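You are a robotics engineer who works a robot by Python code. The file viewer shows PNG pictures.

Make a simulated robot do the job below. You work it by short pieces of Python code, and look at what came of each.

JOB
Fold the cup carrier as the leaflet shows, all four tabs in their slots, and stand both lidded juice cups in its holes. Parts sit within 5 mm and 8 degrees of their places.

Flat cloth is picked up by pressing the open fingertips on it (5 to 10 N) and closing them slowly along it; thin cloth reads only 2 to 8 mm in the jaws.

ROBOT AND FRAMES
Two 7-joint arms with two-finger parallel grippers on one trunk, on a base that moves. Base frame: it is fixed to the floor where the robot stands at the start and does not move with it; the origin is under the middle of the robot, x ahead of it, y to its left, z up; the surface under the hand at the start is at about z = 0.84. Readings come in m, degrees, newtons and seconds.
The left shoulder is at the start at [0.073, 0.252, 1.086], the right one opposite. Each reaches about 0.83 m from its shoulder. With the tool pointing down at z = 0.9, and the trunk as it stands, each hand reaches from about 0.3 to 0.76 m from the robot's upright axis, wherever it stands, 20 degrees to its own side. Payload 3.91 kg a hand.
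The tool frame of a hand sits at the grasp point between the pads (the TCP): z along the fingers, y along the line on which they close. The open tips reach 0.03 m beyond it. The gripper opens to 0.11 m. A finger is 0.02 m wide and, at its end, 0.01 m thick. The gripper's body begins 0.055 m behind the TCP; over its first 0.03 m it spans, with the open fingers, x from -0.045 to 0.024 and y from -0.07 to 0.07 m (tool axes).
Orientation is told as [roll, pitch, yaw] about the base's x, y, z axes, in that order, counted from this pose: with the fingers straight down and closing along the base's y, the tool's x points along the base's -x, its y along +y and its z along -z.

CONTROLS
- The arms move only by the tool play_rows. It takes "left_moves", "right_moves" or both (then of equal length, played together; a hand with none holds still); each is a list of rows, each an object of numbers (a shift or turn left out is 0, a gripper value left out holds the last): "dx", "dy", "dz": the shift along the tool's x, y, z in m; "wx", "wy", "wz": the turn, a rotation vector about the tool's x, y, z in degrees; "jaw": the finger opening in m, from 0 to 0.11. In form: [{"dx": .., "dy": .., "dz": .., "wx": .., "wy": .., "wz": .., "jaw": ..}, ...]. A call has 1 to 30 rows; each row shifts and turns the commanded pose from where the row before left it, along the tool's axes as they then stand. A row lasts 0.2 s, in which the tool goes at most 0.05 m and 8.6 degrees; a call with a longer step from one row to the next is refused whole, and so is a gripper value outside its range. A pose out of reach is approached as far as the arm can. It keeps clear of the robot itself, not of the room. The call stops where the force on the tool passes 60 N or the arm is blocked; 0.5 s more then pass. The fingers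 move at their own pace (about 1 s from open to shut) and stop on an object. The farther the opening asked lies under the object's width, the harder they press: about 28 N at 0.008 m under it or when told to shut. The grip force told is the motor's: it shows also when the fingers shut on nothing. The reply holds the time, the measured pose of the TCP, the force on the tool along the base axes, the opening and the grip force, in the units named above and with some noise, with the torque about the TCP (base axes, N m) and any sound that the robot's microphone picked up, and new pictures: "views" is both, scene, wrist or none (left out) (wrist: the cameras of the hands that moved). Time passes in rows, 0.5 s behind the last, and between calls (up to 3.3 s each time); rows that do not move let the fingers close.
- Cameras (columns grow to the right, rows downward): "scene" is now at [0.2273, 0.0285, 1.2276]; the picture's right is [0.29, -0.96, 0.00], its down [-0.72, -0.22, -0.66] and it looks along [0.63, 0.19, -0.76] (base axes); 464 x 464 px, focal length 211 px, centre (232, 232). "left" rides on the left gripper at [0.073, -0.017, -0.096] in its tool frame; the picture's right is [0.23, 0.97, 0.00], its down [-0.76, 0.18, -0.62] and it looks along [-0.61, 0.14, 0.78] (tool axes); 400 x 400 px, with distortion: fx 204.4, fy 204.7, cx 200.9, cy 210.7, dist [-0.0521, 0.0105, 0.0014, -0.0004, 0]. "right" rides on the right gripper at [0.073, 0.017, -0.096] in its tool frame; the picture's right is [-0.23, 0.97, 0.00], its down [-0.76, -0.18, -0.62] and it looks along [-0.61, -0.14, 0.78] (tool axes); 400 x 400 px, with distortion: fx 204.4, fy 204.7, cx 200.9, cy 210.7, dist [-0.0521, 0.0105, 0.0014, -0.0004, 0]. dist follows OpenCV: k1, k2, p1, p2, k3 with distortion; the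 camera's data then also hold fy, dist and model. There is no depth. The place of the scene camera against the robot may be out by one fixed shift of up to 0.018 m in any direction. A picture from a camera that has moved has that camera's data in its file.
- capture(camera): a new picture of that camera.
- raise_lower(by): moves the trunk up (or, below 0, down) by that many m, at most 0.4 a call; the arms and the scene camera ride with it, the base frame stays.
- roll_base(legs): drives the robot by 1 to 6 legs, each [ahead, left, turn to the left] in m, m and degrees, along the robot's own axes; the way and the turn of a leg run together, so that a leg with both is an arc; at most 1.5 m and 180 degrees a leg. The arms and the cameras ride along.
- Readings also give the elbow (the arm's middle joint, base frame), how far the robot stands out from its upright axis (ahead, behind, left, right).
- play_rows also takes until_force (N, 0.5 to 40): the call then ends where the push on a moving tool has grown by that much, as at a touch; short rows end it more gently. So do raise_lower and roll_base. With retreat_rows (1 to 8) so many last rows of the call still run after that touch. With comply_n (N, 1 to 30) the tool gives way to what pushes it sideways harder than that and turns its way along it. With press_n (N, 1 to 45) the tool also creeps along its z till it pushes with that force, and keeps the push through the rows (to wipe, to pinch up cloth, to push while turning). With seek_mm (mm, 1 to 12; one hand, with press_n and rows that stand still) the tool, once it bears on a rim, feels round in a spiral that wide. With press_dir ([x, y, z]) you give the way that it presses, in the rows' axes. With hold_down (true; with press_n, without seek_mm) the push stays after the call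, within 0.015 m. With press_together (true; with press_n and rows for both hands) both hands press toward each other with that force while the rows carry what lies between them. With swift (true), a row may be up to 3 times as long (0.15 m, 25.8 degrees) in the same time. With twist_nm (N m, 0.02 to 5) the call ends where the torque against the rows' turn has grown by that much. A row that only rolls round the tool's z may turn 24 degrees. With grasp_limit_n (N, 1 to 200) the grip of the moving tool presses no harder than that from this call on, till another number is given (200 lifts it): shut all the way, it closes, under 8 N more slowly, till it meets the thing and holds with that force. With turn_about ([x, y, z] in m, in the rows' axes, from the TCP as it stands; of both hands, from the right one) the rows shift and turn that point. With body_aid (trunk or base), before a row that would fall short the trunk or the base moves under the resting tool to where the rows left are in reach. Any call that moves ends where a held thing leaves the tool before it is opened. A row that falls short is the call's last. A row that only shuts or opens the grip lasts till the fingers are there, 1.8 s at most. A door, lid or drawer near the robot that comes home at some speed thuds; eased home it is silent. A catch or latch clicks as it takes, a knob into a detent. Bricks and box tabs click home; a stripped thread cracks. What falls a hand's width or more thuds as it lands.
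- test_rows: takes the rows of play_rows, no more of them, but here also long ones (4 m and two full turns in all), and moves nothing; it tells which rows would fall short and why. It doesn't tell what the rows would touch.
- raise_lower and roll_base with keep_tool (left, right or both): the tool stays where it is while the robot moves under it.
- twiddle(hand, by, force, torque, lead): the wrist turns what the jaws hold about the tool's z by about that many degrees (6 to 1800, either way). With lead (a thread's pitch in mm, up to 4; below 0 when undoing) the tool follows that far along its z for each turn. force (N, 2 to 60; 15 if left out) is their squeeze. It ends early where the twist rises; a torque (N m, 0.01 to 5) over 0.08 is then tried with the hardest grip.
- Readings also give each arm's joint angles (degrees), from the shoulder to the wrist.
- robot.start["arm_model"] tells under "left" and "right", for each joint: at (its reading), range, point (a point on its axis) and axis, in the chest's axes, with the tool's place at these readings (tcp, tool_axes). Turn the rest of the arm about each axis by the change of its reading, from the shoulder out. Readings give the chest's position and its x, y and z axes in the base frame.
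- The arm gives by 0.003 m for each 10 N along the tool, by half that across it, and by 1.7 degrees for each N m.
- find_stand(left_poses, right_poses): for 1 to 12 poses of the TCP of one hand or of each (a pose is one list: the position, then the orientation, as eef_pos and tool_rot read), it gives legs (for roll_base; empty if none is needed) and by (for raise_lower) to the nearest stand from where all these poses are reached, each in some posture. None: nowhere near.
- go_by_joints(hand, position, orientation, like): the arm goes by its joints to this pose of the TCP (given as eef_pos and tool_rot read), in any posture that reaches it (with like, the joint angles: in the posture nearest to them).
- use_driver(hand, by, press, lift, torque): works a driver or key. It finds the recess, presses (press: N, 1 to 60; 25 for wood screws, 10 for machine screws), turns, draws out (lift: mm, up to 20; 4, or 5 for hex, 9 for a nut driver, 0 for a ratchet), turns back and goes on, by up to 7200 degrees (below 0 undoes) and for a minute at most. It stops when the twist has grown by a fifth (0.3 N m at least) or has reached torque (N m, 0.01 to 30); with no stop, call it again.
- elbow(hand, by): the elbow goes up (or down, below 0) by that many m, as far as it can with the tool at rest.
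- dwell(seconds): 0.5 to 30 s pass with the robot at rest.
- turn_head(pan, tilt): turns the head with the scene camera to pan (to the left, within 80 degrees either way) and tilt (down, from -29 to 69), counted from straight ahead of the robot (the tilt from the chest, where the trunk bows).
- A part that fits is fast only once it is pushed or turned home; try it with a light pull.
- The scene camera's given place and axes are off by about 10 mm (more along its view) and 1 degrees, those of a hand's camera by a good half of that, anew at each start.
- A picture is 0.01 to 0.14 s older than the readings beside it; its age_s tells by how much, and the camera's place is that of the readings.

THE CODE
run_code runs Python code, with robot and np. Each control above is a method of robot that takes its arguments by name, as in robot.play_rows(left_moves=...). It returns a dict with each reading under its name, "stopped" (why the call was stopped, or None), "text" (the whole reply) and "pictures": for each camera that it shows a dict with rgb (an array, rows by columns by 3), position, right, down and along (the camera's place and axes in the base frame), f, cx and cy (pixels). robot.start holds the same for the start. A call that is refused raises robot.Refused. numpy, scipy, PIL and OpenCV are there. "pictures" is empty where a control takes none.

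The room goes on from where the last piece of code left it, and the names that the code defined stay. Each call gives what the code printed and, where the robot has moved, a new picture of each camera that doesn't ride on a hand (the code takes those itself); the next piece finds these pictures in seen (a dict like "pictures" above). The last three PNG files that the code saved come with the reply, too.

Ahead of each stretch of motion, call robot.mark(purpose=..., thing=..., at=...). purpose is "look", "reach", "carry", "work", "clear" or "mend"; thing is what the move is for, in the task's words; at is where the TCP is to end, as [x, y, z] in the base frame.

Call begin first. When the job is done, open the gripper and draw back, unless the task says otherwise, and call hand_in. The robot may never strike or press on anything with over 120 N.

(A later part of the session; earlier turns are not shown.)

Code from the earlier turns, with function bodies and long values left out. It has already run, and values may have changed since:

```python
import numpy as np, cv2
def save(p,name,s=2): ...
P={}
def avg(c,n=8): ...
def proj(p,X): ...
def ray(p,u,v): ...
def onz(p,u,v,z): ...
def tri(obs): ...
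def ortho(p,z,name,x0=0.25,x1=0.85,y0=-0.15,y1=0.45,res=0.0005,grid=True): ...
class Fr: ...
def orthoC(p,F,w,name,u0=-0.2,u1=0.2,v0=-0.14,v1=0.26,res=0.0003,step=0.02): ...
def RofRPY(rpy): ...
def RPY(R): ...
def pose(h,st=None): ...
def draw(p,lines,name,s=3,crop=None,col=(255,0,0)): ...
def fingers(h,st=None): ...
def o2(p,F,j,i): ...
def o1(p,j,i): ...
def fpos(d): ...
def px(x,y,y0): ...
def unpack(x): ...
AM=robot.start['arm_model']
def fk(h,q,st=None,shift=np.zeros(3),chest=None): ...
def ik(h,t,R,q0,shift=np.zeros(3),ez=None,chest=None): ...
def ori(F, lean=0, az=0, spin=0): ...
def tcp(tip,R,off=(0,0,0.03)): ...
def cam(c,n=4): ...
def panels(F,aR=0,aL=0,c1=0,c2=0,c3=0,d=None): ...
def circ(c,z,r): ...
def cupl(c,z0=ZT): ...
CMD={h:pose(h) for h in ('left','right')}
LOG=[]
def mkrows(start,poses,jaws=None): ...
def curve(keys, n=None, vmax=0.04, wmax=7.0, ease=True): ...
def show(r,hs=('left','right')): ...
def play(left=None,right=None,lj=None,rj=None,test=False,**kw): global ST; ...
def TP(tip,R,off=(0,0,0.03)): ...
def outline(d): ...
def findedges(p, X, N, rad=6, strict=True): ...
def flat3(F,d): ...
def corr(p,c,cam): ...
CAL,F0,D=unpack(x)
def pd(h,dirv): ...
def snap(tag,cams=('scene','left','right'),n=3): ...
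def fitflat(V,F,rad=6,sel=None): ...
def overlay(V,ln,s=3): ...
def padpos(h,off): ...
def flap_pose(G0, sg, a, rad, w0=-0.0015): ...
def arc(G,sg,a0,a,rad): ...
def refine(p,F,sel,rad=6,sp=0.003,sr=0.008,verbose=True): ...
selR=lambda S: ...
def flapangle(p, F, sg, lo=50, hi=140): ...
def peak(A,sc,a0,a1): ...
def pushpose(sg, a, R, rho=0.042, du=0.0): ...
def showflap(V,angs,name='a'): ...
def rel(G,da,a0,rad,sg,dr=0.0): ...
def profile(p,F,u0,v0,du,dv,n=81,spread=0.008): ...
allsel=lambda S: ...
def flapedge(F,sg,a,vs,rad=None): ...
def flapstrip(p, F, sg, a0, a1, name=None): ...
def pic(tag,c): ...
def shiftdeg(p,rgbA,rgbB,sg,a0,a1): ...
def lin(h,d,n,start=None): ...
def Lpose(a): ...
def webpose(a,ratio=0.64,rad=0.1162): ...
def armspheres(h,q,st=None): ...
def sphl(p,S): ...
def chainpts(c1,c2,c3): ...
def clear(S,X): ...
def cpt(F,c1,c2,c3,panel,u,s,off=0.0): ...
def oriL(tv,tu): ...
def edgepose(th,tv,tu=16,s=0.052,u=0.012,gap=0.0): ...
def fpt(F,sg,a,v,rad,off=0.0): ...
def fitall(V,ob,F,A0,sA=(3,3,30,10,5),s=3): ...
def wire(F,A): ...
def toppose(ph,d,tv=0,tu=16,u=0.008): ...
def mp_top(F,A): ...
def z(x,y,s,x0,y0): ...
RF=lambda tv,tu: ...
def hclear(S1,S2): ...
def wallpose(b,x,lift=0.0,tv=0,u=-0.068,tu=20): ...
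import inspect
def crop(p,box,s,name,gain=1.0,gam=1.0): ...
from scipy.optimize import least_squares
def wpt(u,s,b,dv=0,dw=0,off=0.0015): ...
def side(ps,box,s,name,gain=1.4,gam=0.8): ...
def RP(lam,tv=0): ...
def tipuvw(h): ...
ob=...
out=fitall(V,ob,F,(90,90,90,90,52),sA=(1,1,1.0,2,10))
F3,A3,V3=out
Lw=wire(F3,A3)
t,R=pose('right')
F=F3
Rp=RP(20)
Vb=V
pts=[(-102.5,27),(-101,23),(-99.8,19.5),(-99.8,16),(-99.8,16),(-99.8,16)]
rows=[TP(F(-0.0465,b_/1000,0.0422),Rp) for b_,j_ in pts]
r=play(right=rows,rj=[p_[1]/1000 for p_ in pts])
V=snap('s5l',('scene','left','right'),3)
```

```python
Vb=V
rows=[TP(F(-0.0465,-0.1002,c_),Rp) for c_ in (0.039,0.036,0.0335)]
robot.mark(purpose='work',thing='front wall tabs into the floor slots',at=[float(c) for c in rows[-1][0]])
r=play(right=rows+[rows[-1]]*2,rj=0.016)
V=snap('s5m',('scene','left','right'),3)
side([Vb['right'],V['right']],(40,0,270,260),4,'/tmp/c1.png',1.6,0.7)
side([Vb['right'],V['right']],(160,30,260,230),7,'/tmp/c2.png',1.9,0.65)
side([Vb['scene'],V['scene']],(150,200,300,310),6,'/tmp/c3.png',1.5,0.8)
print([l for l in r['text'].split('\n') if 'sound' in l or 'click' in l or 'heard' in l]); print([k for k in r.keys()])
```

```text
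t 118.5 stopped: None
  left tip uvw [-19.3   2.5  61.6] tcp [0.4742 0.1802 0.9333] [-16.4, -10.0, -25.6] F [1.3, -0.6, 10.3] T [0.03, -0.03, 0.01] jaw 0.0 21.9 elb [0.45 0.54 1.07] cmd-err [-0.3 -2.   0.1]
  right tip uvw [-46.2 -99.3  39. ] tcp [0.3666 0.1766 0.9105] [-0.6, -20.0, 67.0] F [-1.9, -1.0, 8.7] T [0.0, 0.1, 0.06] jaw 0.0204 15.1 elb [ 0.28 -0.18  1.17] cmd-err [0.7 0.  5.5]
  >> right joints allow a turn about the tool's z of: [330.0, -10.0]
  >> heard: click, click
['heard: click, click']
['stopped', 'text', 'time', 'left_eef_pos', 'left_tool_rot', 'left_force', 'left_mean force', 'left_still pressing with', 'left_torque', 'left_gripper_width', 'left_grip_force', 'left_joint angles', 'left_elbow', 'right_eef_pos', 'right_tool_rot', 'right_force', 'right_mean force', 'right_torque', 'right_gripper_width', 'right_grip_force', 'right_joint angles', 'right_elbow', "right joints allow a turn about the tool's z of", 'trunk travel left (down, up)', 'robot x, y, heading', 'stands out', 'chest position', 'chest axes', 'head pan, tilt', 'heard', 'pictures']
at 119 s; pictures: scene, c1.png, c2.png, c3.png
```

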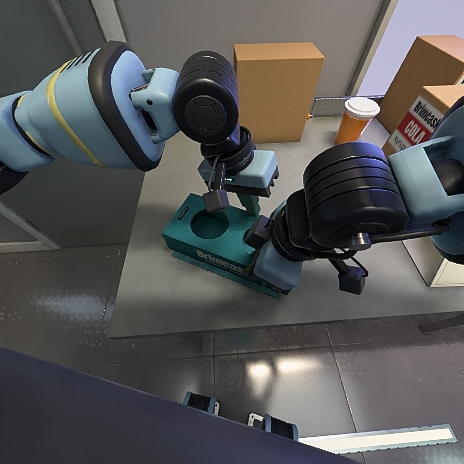

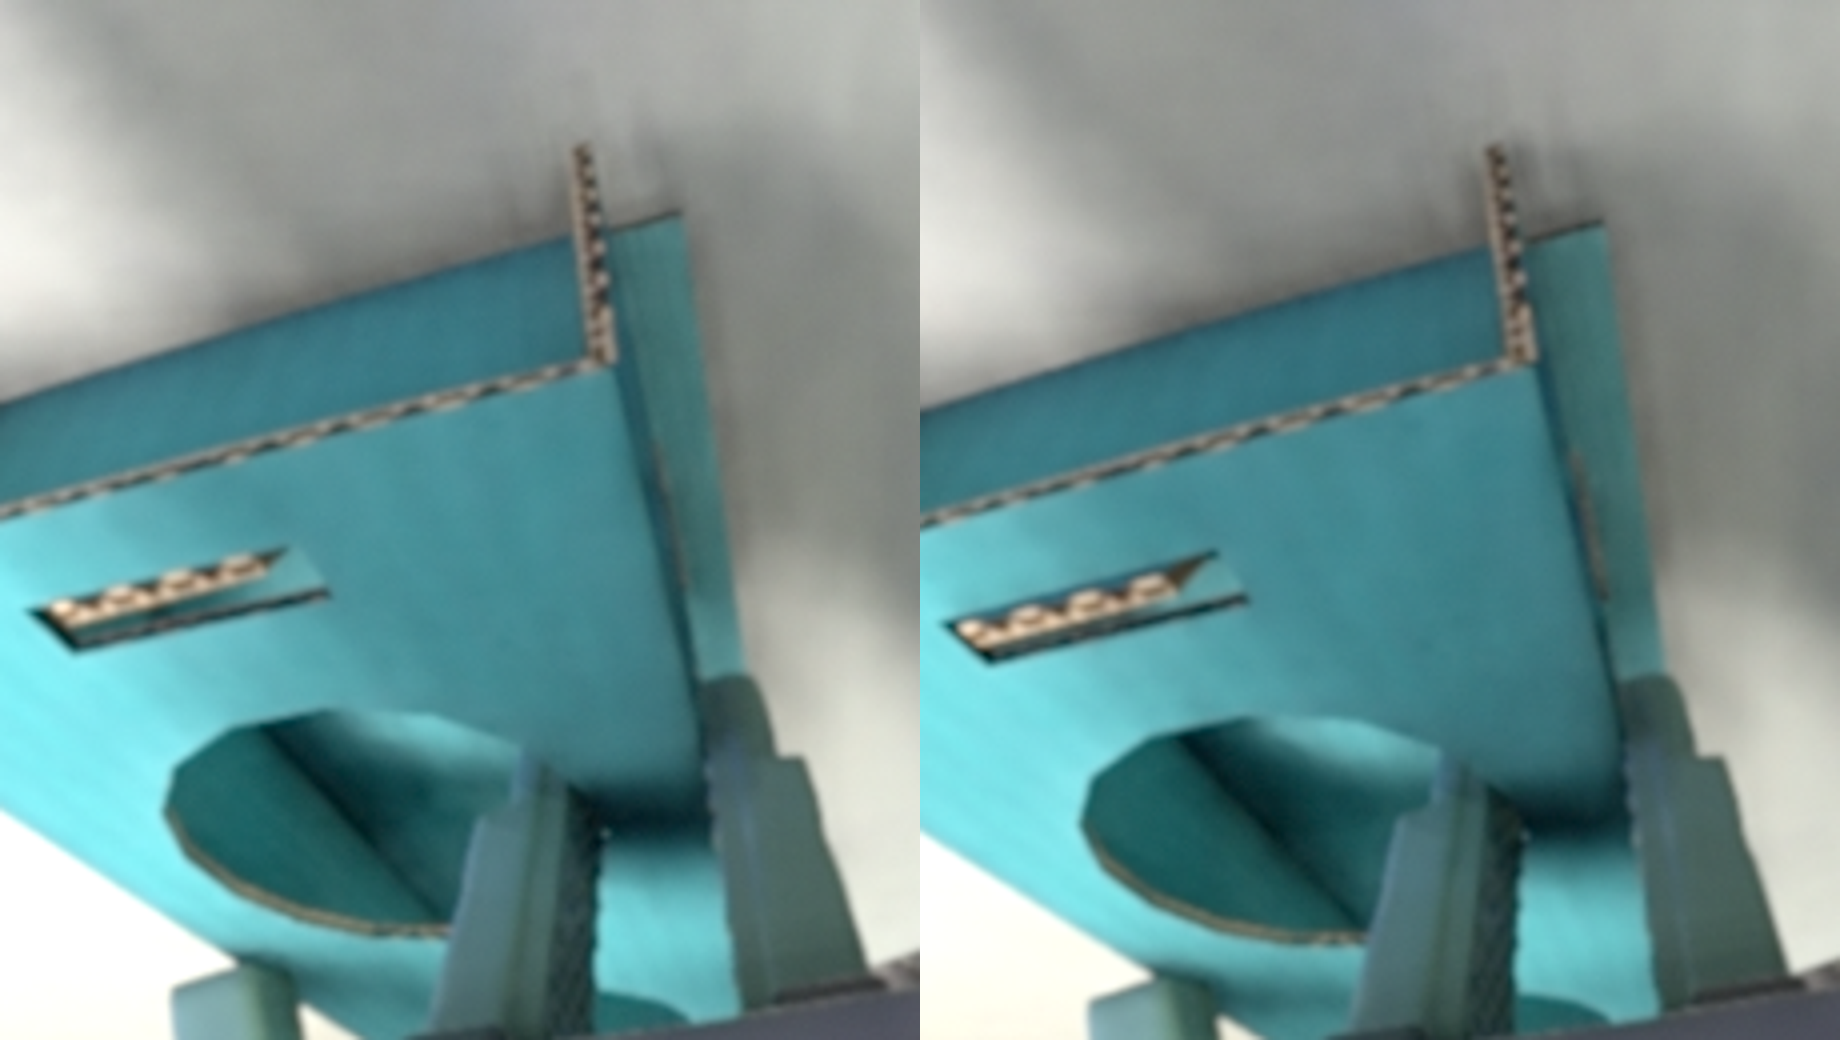

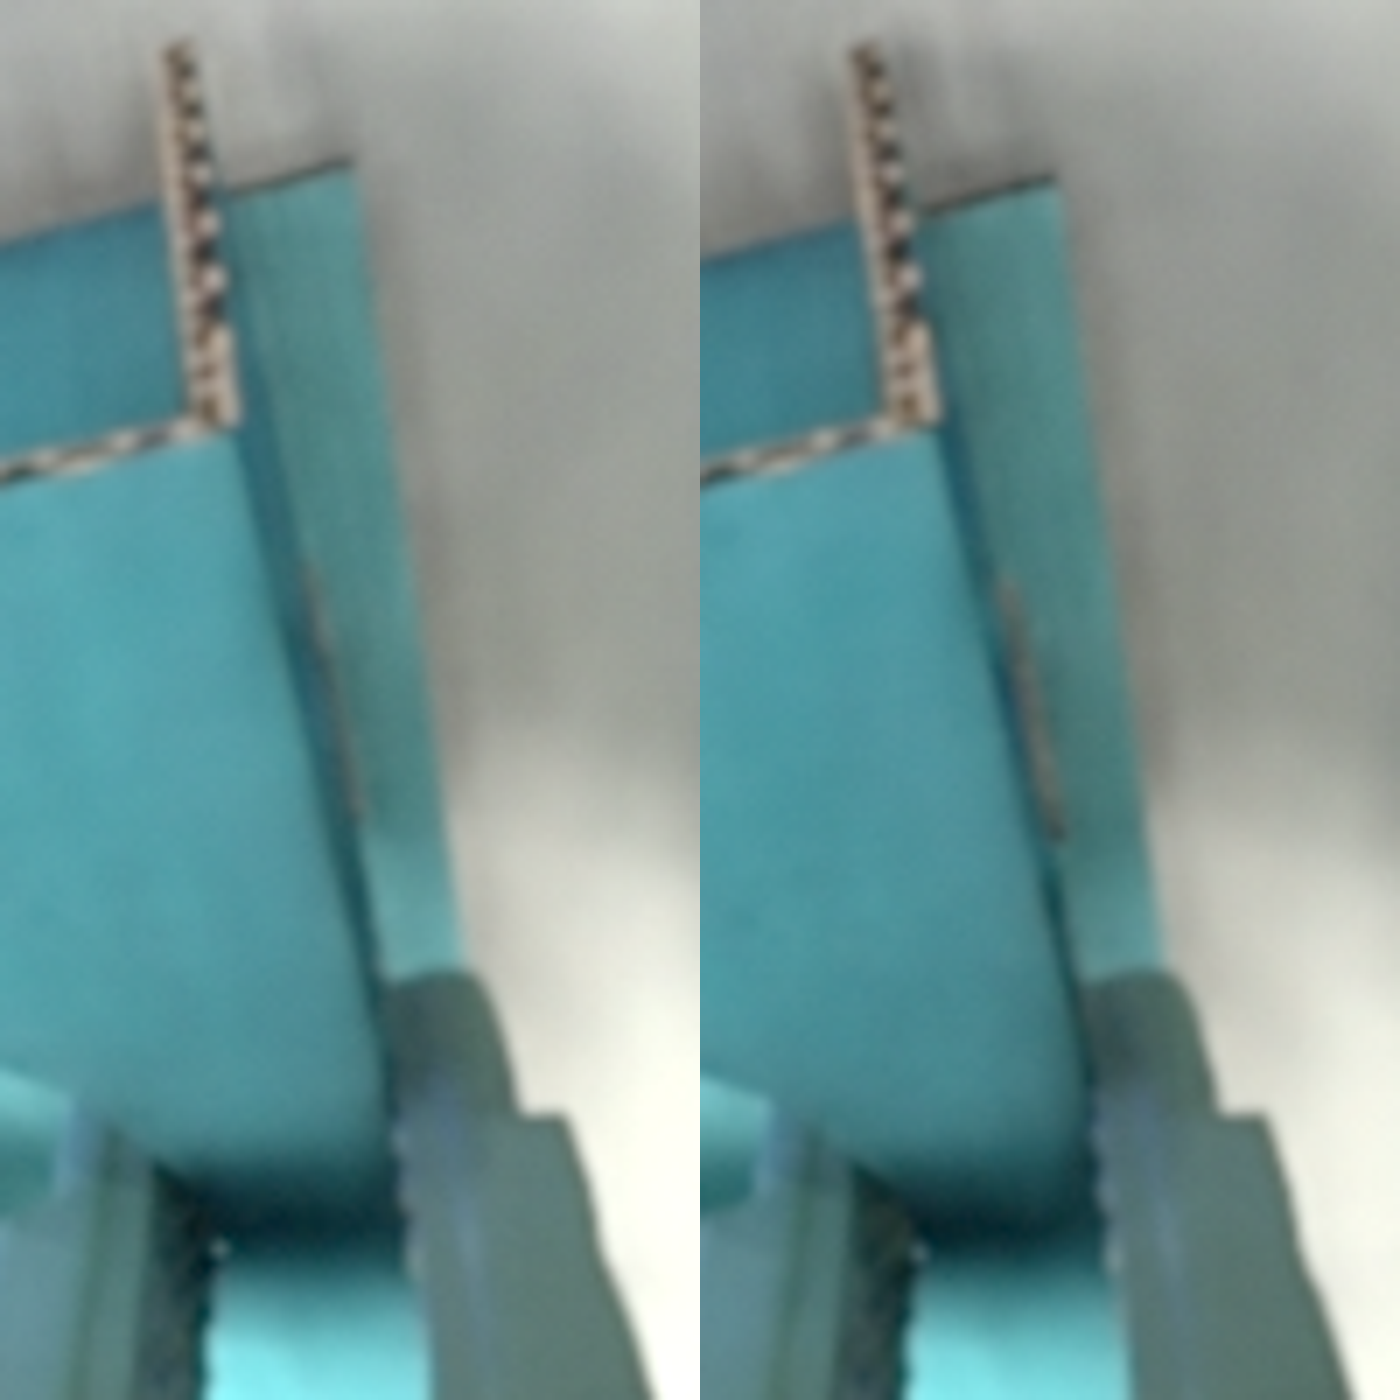

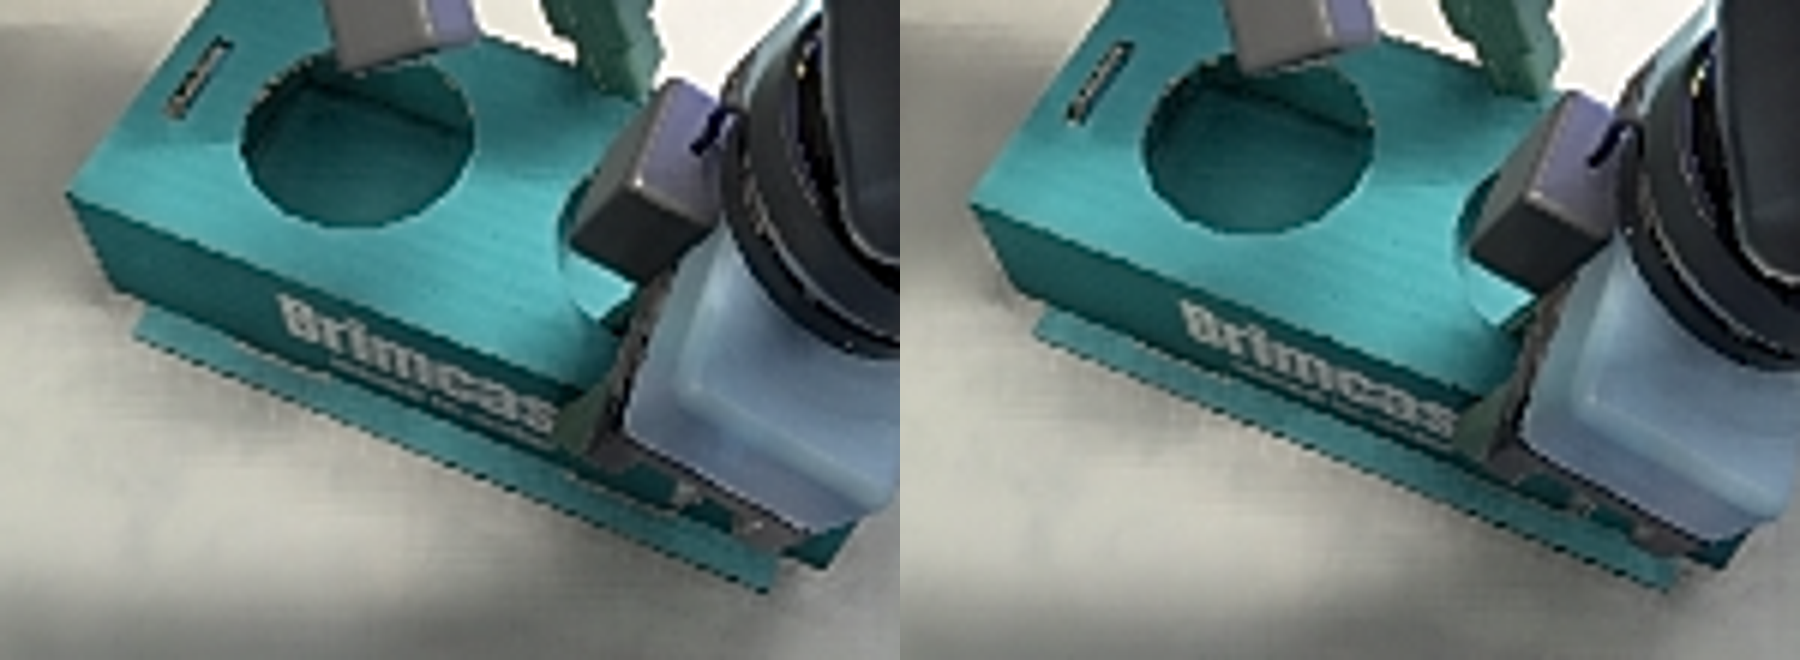

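```python
print([k for k in P.keys()][-30:] if hasattr(P,'keys') else type(P))
print([(i,l.get('heard')) for i,l in enumerate(LOG) if isinstance(l,dict) and l.get('heard')], len(LOG), type(LOG[0]))
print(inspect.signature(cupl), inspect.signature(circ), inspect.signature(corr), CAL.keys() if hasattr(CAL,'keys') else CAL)
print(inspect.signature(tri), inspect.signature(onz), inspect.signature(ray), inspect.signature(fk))
print(AM['right'] if 'right' in AM else AM)
```

```text
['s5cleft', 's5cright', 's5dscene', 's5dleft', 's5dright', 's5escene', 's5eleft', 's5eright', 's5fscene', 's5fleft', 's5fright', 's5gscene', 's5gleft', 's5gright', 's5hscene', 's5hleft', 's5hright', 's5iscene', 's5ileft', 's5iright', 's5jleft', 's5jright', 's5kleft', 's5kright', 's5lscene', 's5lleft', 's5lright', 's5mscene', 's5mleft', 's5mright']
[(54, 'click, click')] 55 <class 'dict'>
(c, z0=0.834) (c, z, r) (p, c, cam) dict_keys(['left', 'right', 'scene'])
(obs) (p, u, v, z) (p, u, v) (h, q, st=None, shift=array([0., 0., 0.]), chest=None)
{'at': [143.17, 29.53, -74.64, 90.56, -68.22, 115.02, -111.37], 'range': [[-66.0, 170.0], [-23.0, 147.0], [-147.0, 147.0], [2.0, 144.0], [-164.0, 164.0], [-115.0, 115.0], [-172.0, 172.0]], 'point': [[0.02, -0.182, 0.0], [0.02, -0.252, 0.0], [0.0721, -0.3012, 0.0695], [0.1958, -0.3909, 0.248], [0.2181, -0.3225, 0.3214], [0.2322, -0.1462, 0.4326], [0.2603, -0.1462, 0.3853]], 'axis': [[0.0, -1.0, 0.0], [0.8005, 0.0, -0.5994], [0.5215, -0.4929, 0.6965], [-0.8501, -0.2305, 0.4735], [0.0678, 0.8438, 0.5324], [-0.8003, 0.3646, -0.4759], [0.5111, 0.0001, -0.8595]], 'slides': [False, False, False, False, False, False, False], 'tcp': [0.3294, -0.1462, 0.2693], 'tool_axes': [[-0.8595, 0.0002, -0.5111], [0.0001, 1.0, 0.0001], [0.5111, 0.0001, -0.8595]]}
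at 119 s; pictures: none, as the robot has not moved
```

```python
print(list(P.keys()))
ps=P['s5ascene']; print(ps['position'],ps.get('hd'))
crop(ps,(310,80,420,230),9,'/tmp/c1.png',1.0,1.0)
crop(P['s5cleft'],(0,130,130,280),8,'/tmp/c2.png',1.0,1.0)
```

```text
['scene', 'left', 'right', 'leaf', 'scene2', 's3', 'l3', 'r3', 'l4', 'r4', 's4', 'l5', 'r5', '6scene', '6left', '6right', '7scene', '7left', '7right', '8scene', '8left', '8right', '9right', '10right', '10left', '11scene', '11left', '11right', '12scene', '12left', '12right', '13scene', '13left', '13right', '14left', '14right', '15left', '15right', '16left', '16right', '17left', '18scene', '18left', '18right', '19right', '20right', '21right', '22right', '23scene', '23left', '23right', '24scene', '24left', '24right', '25left', '26scene', '26left', '26right', '27right', '28left', '29left', '30scene', '30left', '30right', '31left', '32scene', '32left', '32right', '33scene', '33left', '34scene', '34left', '35scene', '35left', '35right', '36scene', '36left', '36right', '37scene', '37left', '37right', '38scene', '38left', '38right', '39scene', '39left', '39right', '40scene', '40left', '40right', '41scene', '41left', '41right', 's5ascene', 's5aleft', 's5aright', 's5bscene', 's5bleft', 's5bright', 's5cscene', 's5cleft', 's5cright', 's5dscene', 's5dleft', 's5dright', 's5escene', 's5eleft', 's5eright', 's5fscene', 's5fleft', 's5fright', 's5gscene', 's5gleft', 's5gright', 's5hscene', 's5hleft', 's5hright', 's5iscene', 's5ileft', 's5iright', 's5jleft', 's5jright', 's5kleft', 's5kright', 's5lscene', 's5lleft', 's5lright', 's5mscene', 's5mleft', 's5mright']
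[0.2074 0.2023 1.2179] -14.8
at 119 s; pictures: c1.png, c2.png
```

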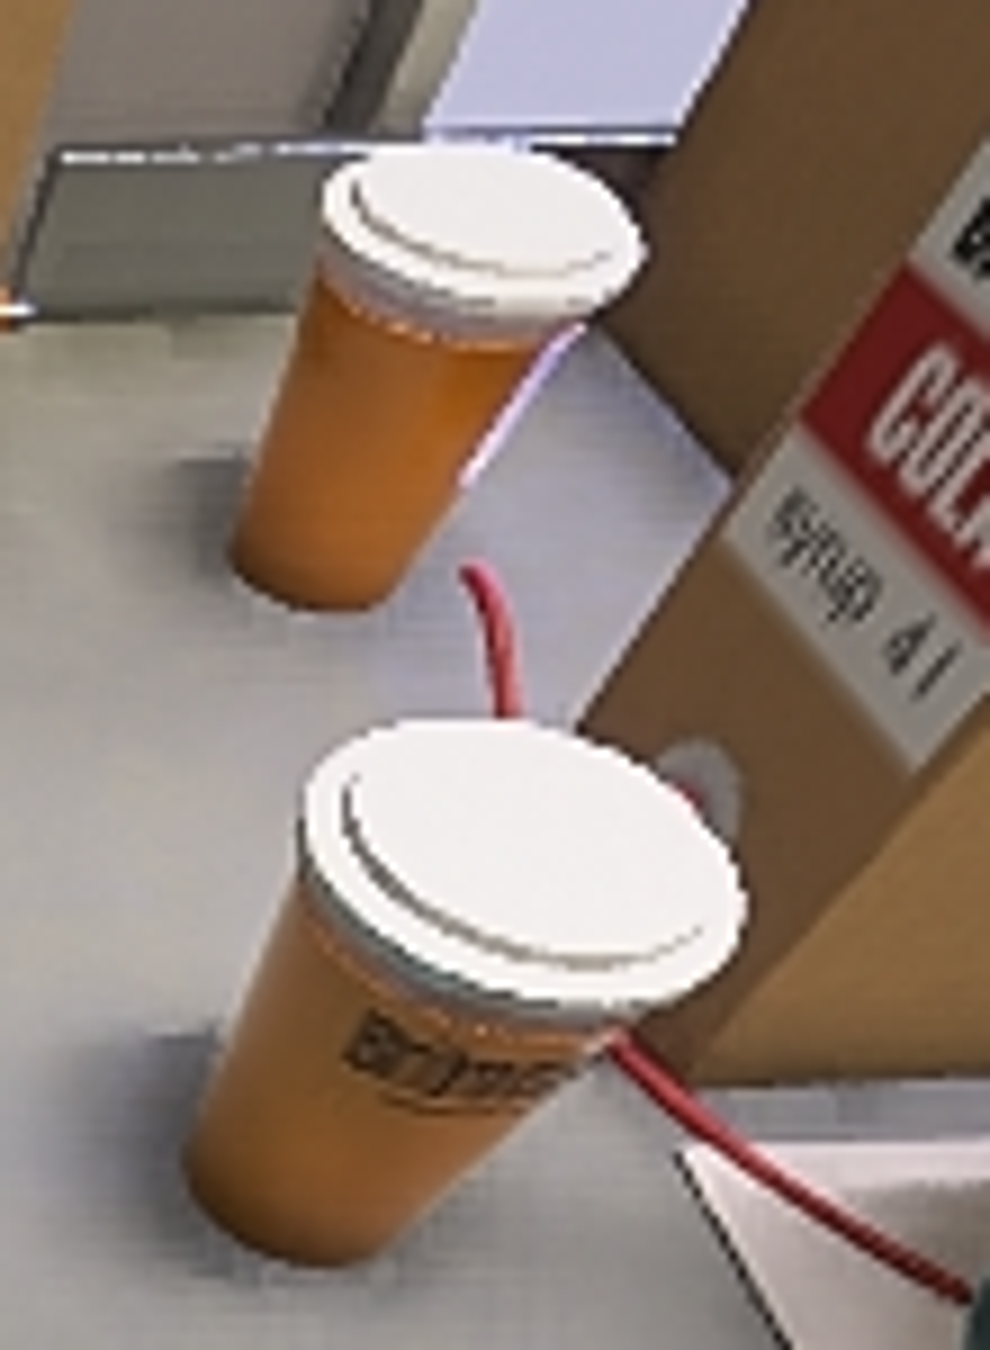

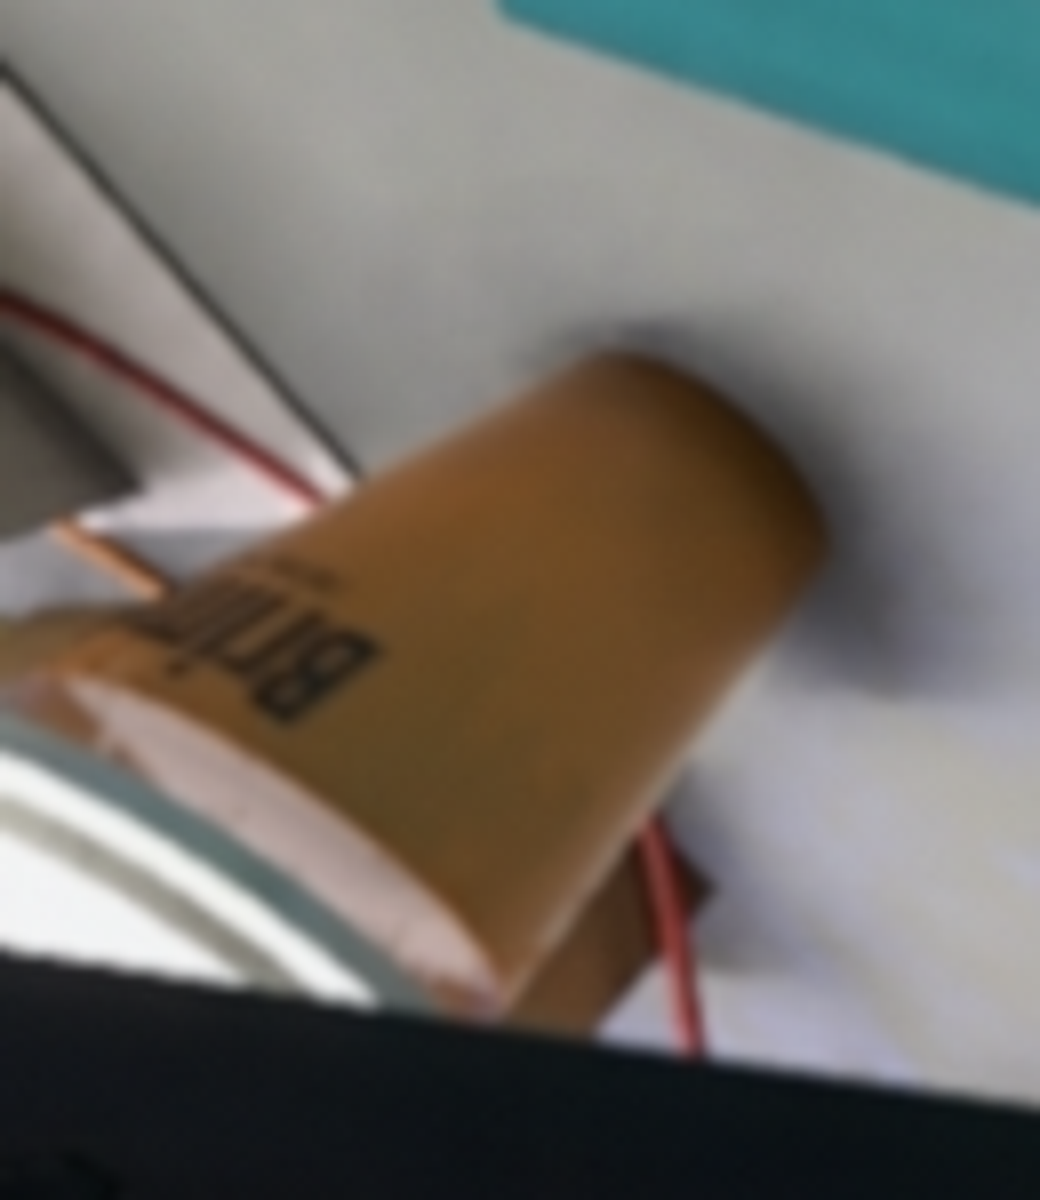

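```python
for k in P:
    if 'scene' in k or k in('leaf','s3','s4'): print(k,np.round(P[k]['position'],3),np.round(P[k]['along'],2),P[k].get('hd'))
for k,n_ in (('scene2','c1'),('leaf','c2'),('scene','c3')):
    crop(P[k],(0,0,464,464),2,f'/tmp/{n_}.png')
```

```text
scene [0.227 0.028 1.228] [ 0.63  0.19 -0.76] 0.0
leaf [ 0.204 -0.08   1.24 ] [ 0.5  -0.55 -0.67] 0.0
scene2 [0.219 0.022 1.216] [ 0.54  0.14 -0.83] 0.0
s3 [0.208 0.202 1.216] [ 0.56 -0.01 -0.83] -14.8
s4 [0.208 0.202 1.217] [ 0.56 -0.01 -0.83] -14.8
6scene [0.208 0.202 1.217] [ 0.56 -0.01 -0.83] -14.8
7scene [0.208 0.202 1.217] [ 0.56 -0.01 -0.83] -14.8
8scene [0.207 0.202 1.218] [ 0.56 -0.01 -0.83] -14.8
11scene [0.207 0.202 1.217] [ 0.56 -0.01 -0.83] -14.8
12scene [0.208 0.202 1.217] [ 0.56 -0.01 -0.83] -14.8
13scene [0.207 0.202 1.217] [ 0.56 -0.01 -0.83] -14.8
18scene [0.207 0.202 1.217] [ 0.56 -0.01 -0.83] -14.8
23scene [0.208 0.202 1.219] [ 0.56 -0.01 -0.83] -14.8
24scene [0.207 0.202 1.219] [ 0.56 -0.01 -0.83] -14.8
26scene [0.207 0.202 1.219] [ 0.56 -0.01 -0.83] -14.8
30scene [0.206 0.202 1.219] [ 0.56 -0.01 -0.83] -14.8
32scene [0.207 0.203 1.22 ] [ 0.56 -0.01 -0.83] -14.8
33scene [0.207 0.202 1.218] [ 0.56 -0.01 -0.83] -14.8
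34scene [0.206 0.202 1.219] [ 0.56 -0.01 -0.83] -14.8
35scene [0.207 0.202 1.219] [ 0.56 -0.01 -0.83] -14.8
36scene [0.206 0.202 1.221] [ 0.56 -0.01 -0.83] -14.8
37scene [0.207 0.202 1.218] [ 0.56 -0.01 -0.83] -14.8
38scene [0.208 0.202 1.216] [ 0.56 -0.01 -0.83] -14.8
39scene [0.208 0.202 1.218] [ 0.56 -0.01 -0.83] -14.8
40scene [0.208 0.202 1.218] [ 0.56 -0.01 -0.83] -14.8
41scene [0.207 0.202 1.218] [ 0.56 -0.01 -0.83] -14.8
s5ascene [0.207 0.202 1.218] [ 0.56 -0.01 -0.83] -14.8
s5bscene [0.208 0.202 1.217] [ 0.56 -0.01 -0.83] -14.8
s5cscene [0.208 0.202 1.216] [ 0.56 -0.01 -0.83] -14.8
s5dscene [0.206 0.203 1.222] [ 0.56 -0.01 -0.83] -14.8
s5escene [0.206 0.203 1.222] [ 0.56 -0.01 -0.83] -14.8
s5fscene [0.206 0.203 1.222] [ 0.56 -0.01 -0.83] -14.8
s5gscene [0.206 0.203 1.222] [ 0.56 -0.01 -0.83] -14.8
s5hscene [0.206 0.203 1.222] [ 0.56 -0.01 -0.83] -14.8
s5iscene [0.206 0.203 1.224] [ 0.56 -0.01 -0.83] -14.8
s5lscene [0.206 0.203 1.223] [ 0.56 -0.01 -0.83] -14.8
s5mscene [0.206 0.203 1.223] [ 0.56 -0.01 -0.83] -14.8
at 119 s; pictures: c1.png, c2.png, c3.png
```

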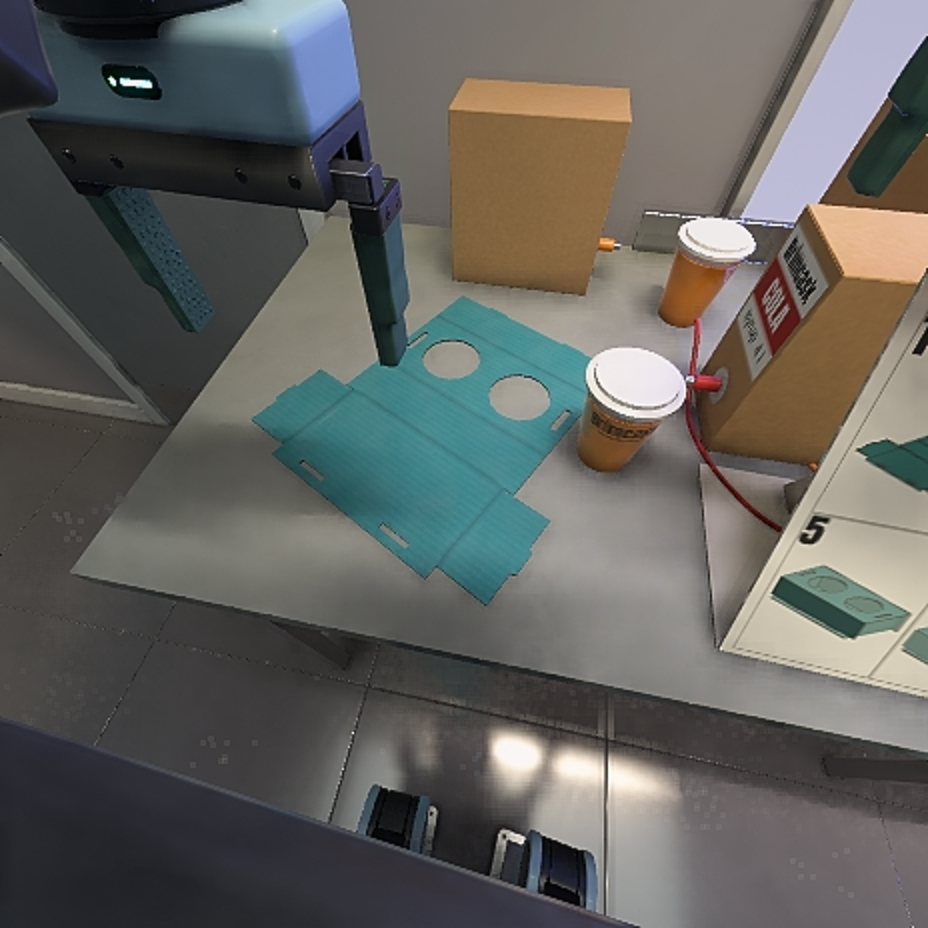

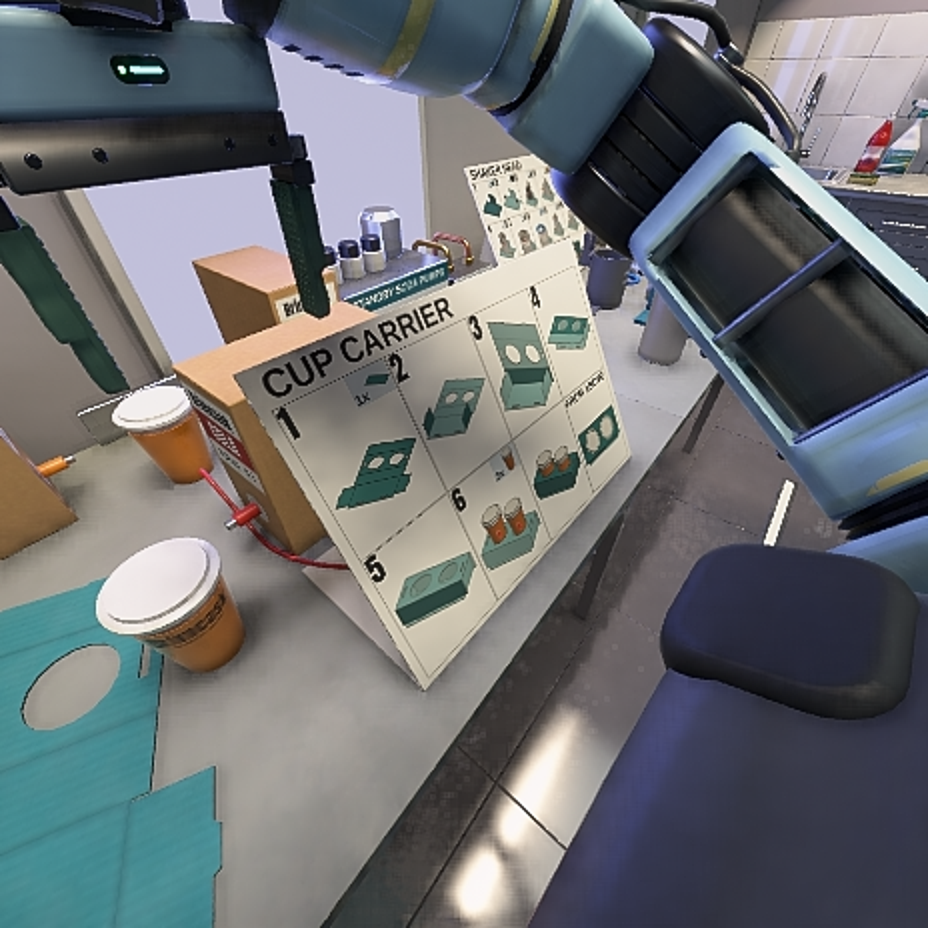

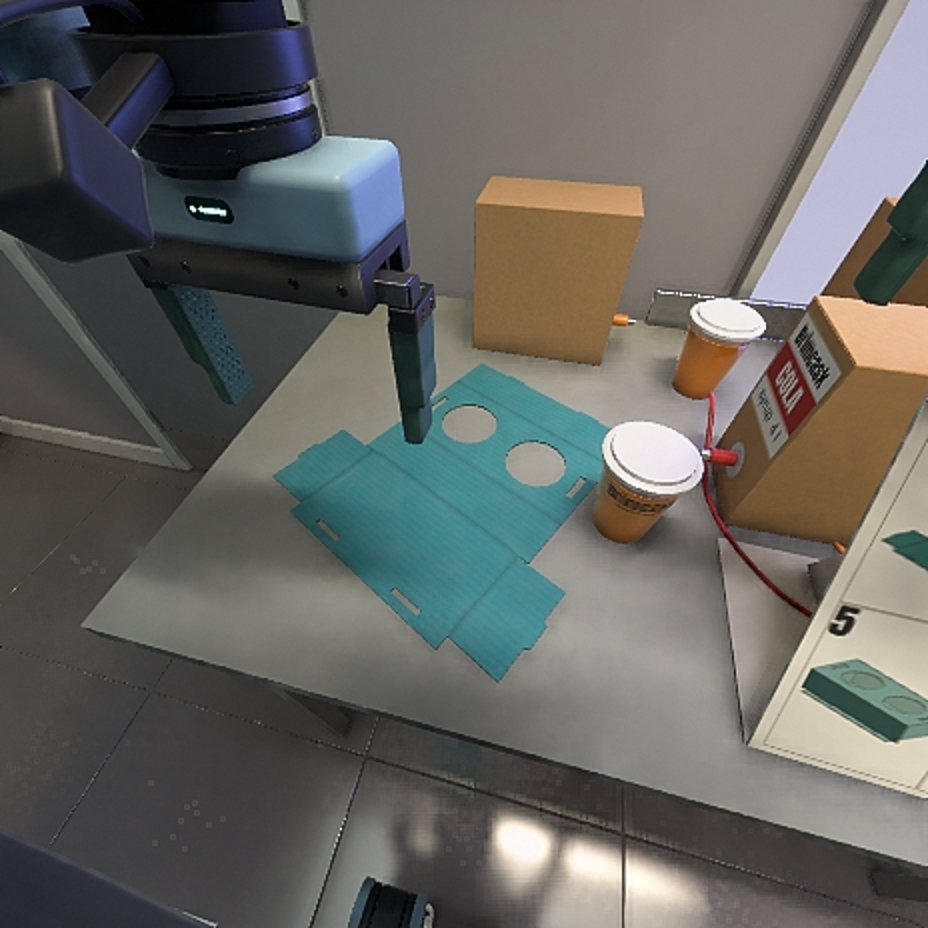

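```python
def cal(k,cam): return corr(P[k],CAL[cam],cam)
C={k:cal(k,'scene') for k in ('scene','scene2','leaf','s5ascene')}
pts={'hose end':{'scene2':(696,321),'scene':(710,395),'s5ascene':(723.3,286.7),'leaf':(201,470)},
'tap tip':{'scene2':(688,381),'scene':(703,455),'leaf':(226,524)},
'cola TLF':{'scene2':(806,206),'scene':(815,297),'s5ascene':(852,166),'leaf':(173,367)},
'cola TLN':{'scene2':(843,280),'scene':(848,371),'s5ascene':(908,233)},
'brown BRN':{'scene2':(587,293),'scene':(601,364),'s5ascene':(601,281)},
'brown TRN':{'scene2':(630,122),'scene':(643,216),'s5ascene':(651,111)},
'orange tap':{'scene2':(620,246),'scene':(635,322),'s5ascene':(625,229),'leaf':(74,459)},
'leaf BL':{'scene2':(721,649),'scene':(749,745),'leaf':(425,691)}}
for n_,d_ in pts.items():
    ob_=[(C[k],a/2-0.5,b/2-0.5) for k,(a,b) in d_.items()]
    print(n_,tri(ob_))
print('leaf TL on y=-0.148', [ (lambda dd,c0:(c0+dd*((yy-c0[1])/dd[1])).round(3))(np.array(ray(C['leaf'],116.5,186.5)),C['leaf']['position']) for yy in (-0.14,-0.148,-0.16)])
# second box bottom edge, left face
for q_ in ((310+600/9,80+325/9),(310+730/9,80+475/9)): print(onz(C['s5ascene'],q_[0]-0.5,q_[1]-0.5,0.84))
```

```text
hose end (array([ 0.7149, -0.1308,  0.8866]), [array([ 0.3, -0.8]), array([ 0.5, -0.5]), array([-0.3,  0.3]), array([0.4, 1. ])])
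tap tip (array([ 0.5947, -0.1104,  0.8968]), [array([-0.2, -0.9]), array([ 0.6, -0.8]), array([1.1, 1.4])])
cola TLF (array([ 0.6539, -0.1451,  1.0476]), [array([ 0.8, -1. ]), array([ 0.6, -0.5]), array([-0.8,  1.3]), array([-0.2,  0.3])])
cola TLN (array([ 0.5682, -0.159 ,  1.0336]), [array([-2.3,  0.7]), array([ 2.1, -0.4]), array([ 0.2, -0.2])])
brown BRN (array([ 0.8059, -0.0001,  0.8411]), [array([-0.4,  0.3]), array([0.3, 0.3]), array([ 0. , -0.6])])
brown TRN (array([0.7957, 0.0025, 1.0498]), [array([ 0. , -0.3]), array([0. , 0.3]), array([-0., -0.])])
orange tap (array([ 0.8554, -0.0329,  0.8904]), [array([ 0.2, -0.2]), array([-0.2, -0.2]), array([0. , 0.4]), array([ 0.1, -0. ])])
leaf BL (array([ 0.3394, -0.1458,  0.846 ]), [array([-0.4, -0.3]), array([0.4, 0.5]), array([-0.1, -0.1])])
leaf TL on y=-0.148 [array([ 0.472, -0.14 ,  1.113]), array([ 0.5  , -0.148,  1.099]), array([ 0.54 , -0.16 ,  1.078])]
[ 0.9386 -0.2883  0.84  ]
[ 0.8385 -0.2937  0.84  ]
at 119 s; pictures: none, as the robot has not moved
```

```python
p5=C['s5ascene']
def c9(l): return [(310+a/9-0.5,80+b/9-0.5) for a,b in l]
near={'base':c9([(183,1165),(205,1215),(255,1255),(320,1270),(375,1255)]),
 'top':c9([(300,810),(330,755),(400,722),(500,717),(600,740),(690,800),(740,880),(745,920),(710,975),(330,880),(420,955),(520,995),(620,1005)]),
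 'skirt':c9([(305,875),(390,965),(480,1010),(580,1025)])}
far={'base':c9([(228,560),(260,598),(320,613),(380,602)]),
 'top':c9([(320,205),(345,165),(640,245),(615,300),(370,255),(450,290),(540,305),(600,185)]),
 'skirt':c9([(330,255),(420,305),(520,325)])}
def res_(z):
    out_=[]
    for cc,dd in ((z[0:2],near),(z[2:4],far)):
        for nm,zz,rr in (('base',0.84,z[4]),('top',z[5],z[6]),('skirt',z[7],z[6])):
            for a,b in dd[nm]:
                X=np.array(onz(p5,a,b,zz)); out_.append((np.linalg.norm(X[:2]-cc)-rr)*1000)
    return np.array(out_)
s_=least_squares(res_,[0.521,-0.043,0.79,-0.135,0.027,0.952,0.044,0.945],x_scale=0.001)
print(s_.x.round(4),np.std(s_.fun).round(2))
zc=s_.x
def cupw(c,zb=0.84):
    L_=[]
    for zz,rr in ((zb,zc[4]),(zb+zc[5]-0.84,zc[6]),(zb+zc[7]-0.84,zc[6])):
        L_.append([np.array([c[0]+rr*np.cos(a),c[1]+rr*np.sin(a),zz]) for a in np.linspace(0,2*np.pi,41)])
    return L_
LC=cupw(zc[0:2])+cupw(zc[2:4])
draw(p5,LC,'/tmp/c1.png',8,crop=(310,80,420,230))
draw(cal('s5cleft','left'),LC,'/tmp/c2.png',8,crop=(0,130,130,280))
draw(C['leaf'],LC,'/tmp/c3.png',7,crop=(30,180,150,350))
```

```text
[ 0.5245 -0.0418  0.788  -0.1311  0.0271  0.9497  0.0445  0.9441] 1.32
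at 119 s; pictures: c1.png, c2.png, c3.png
```

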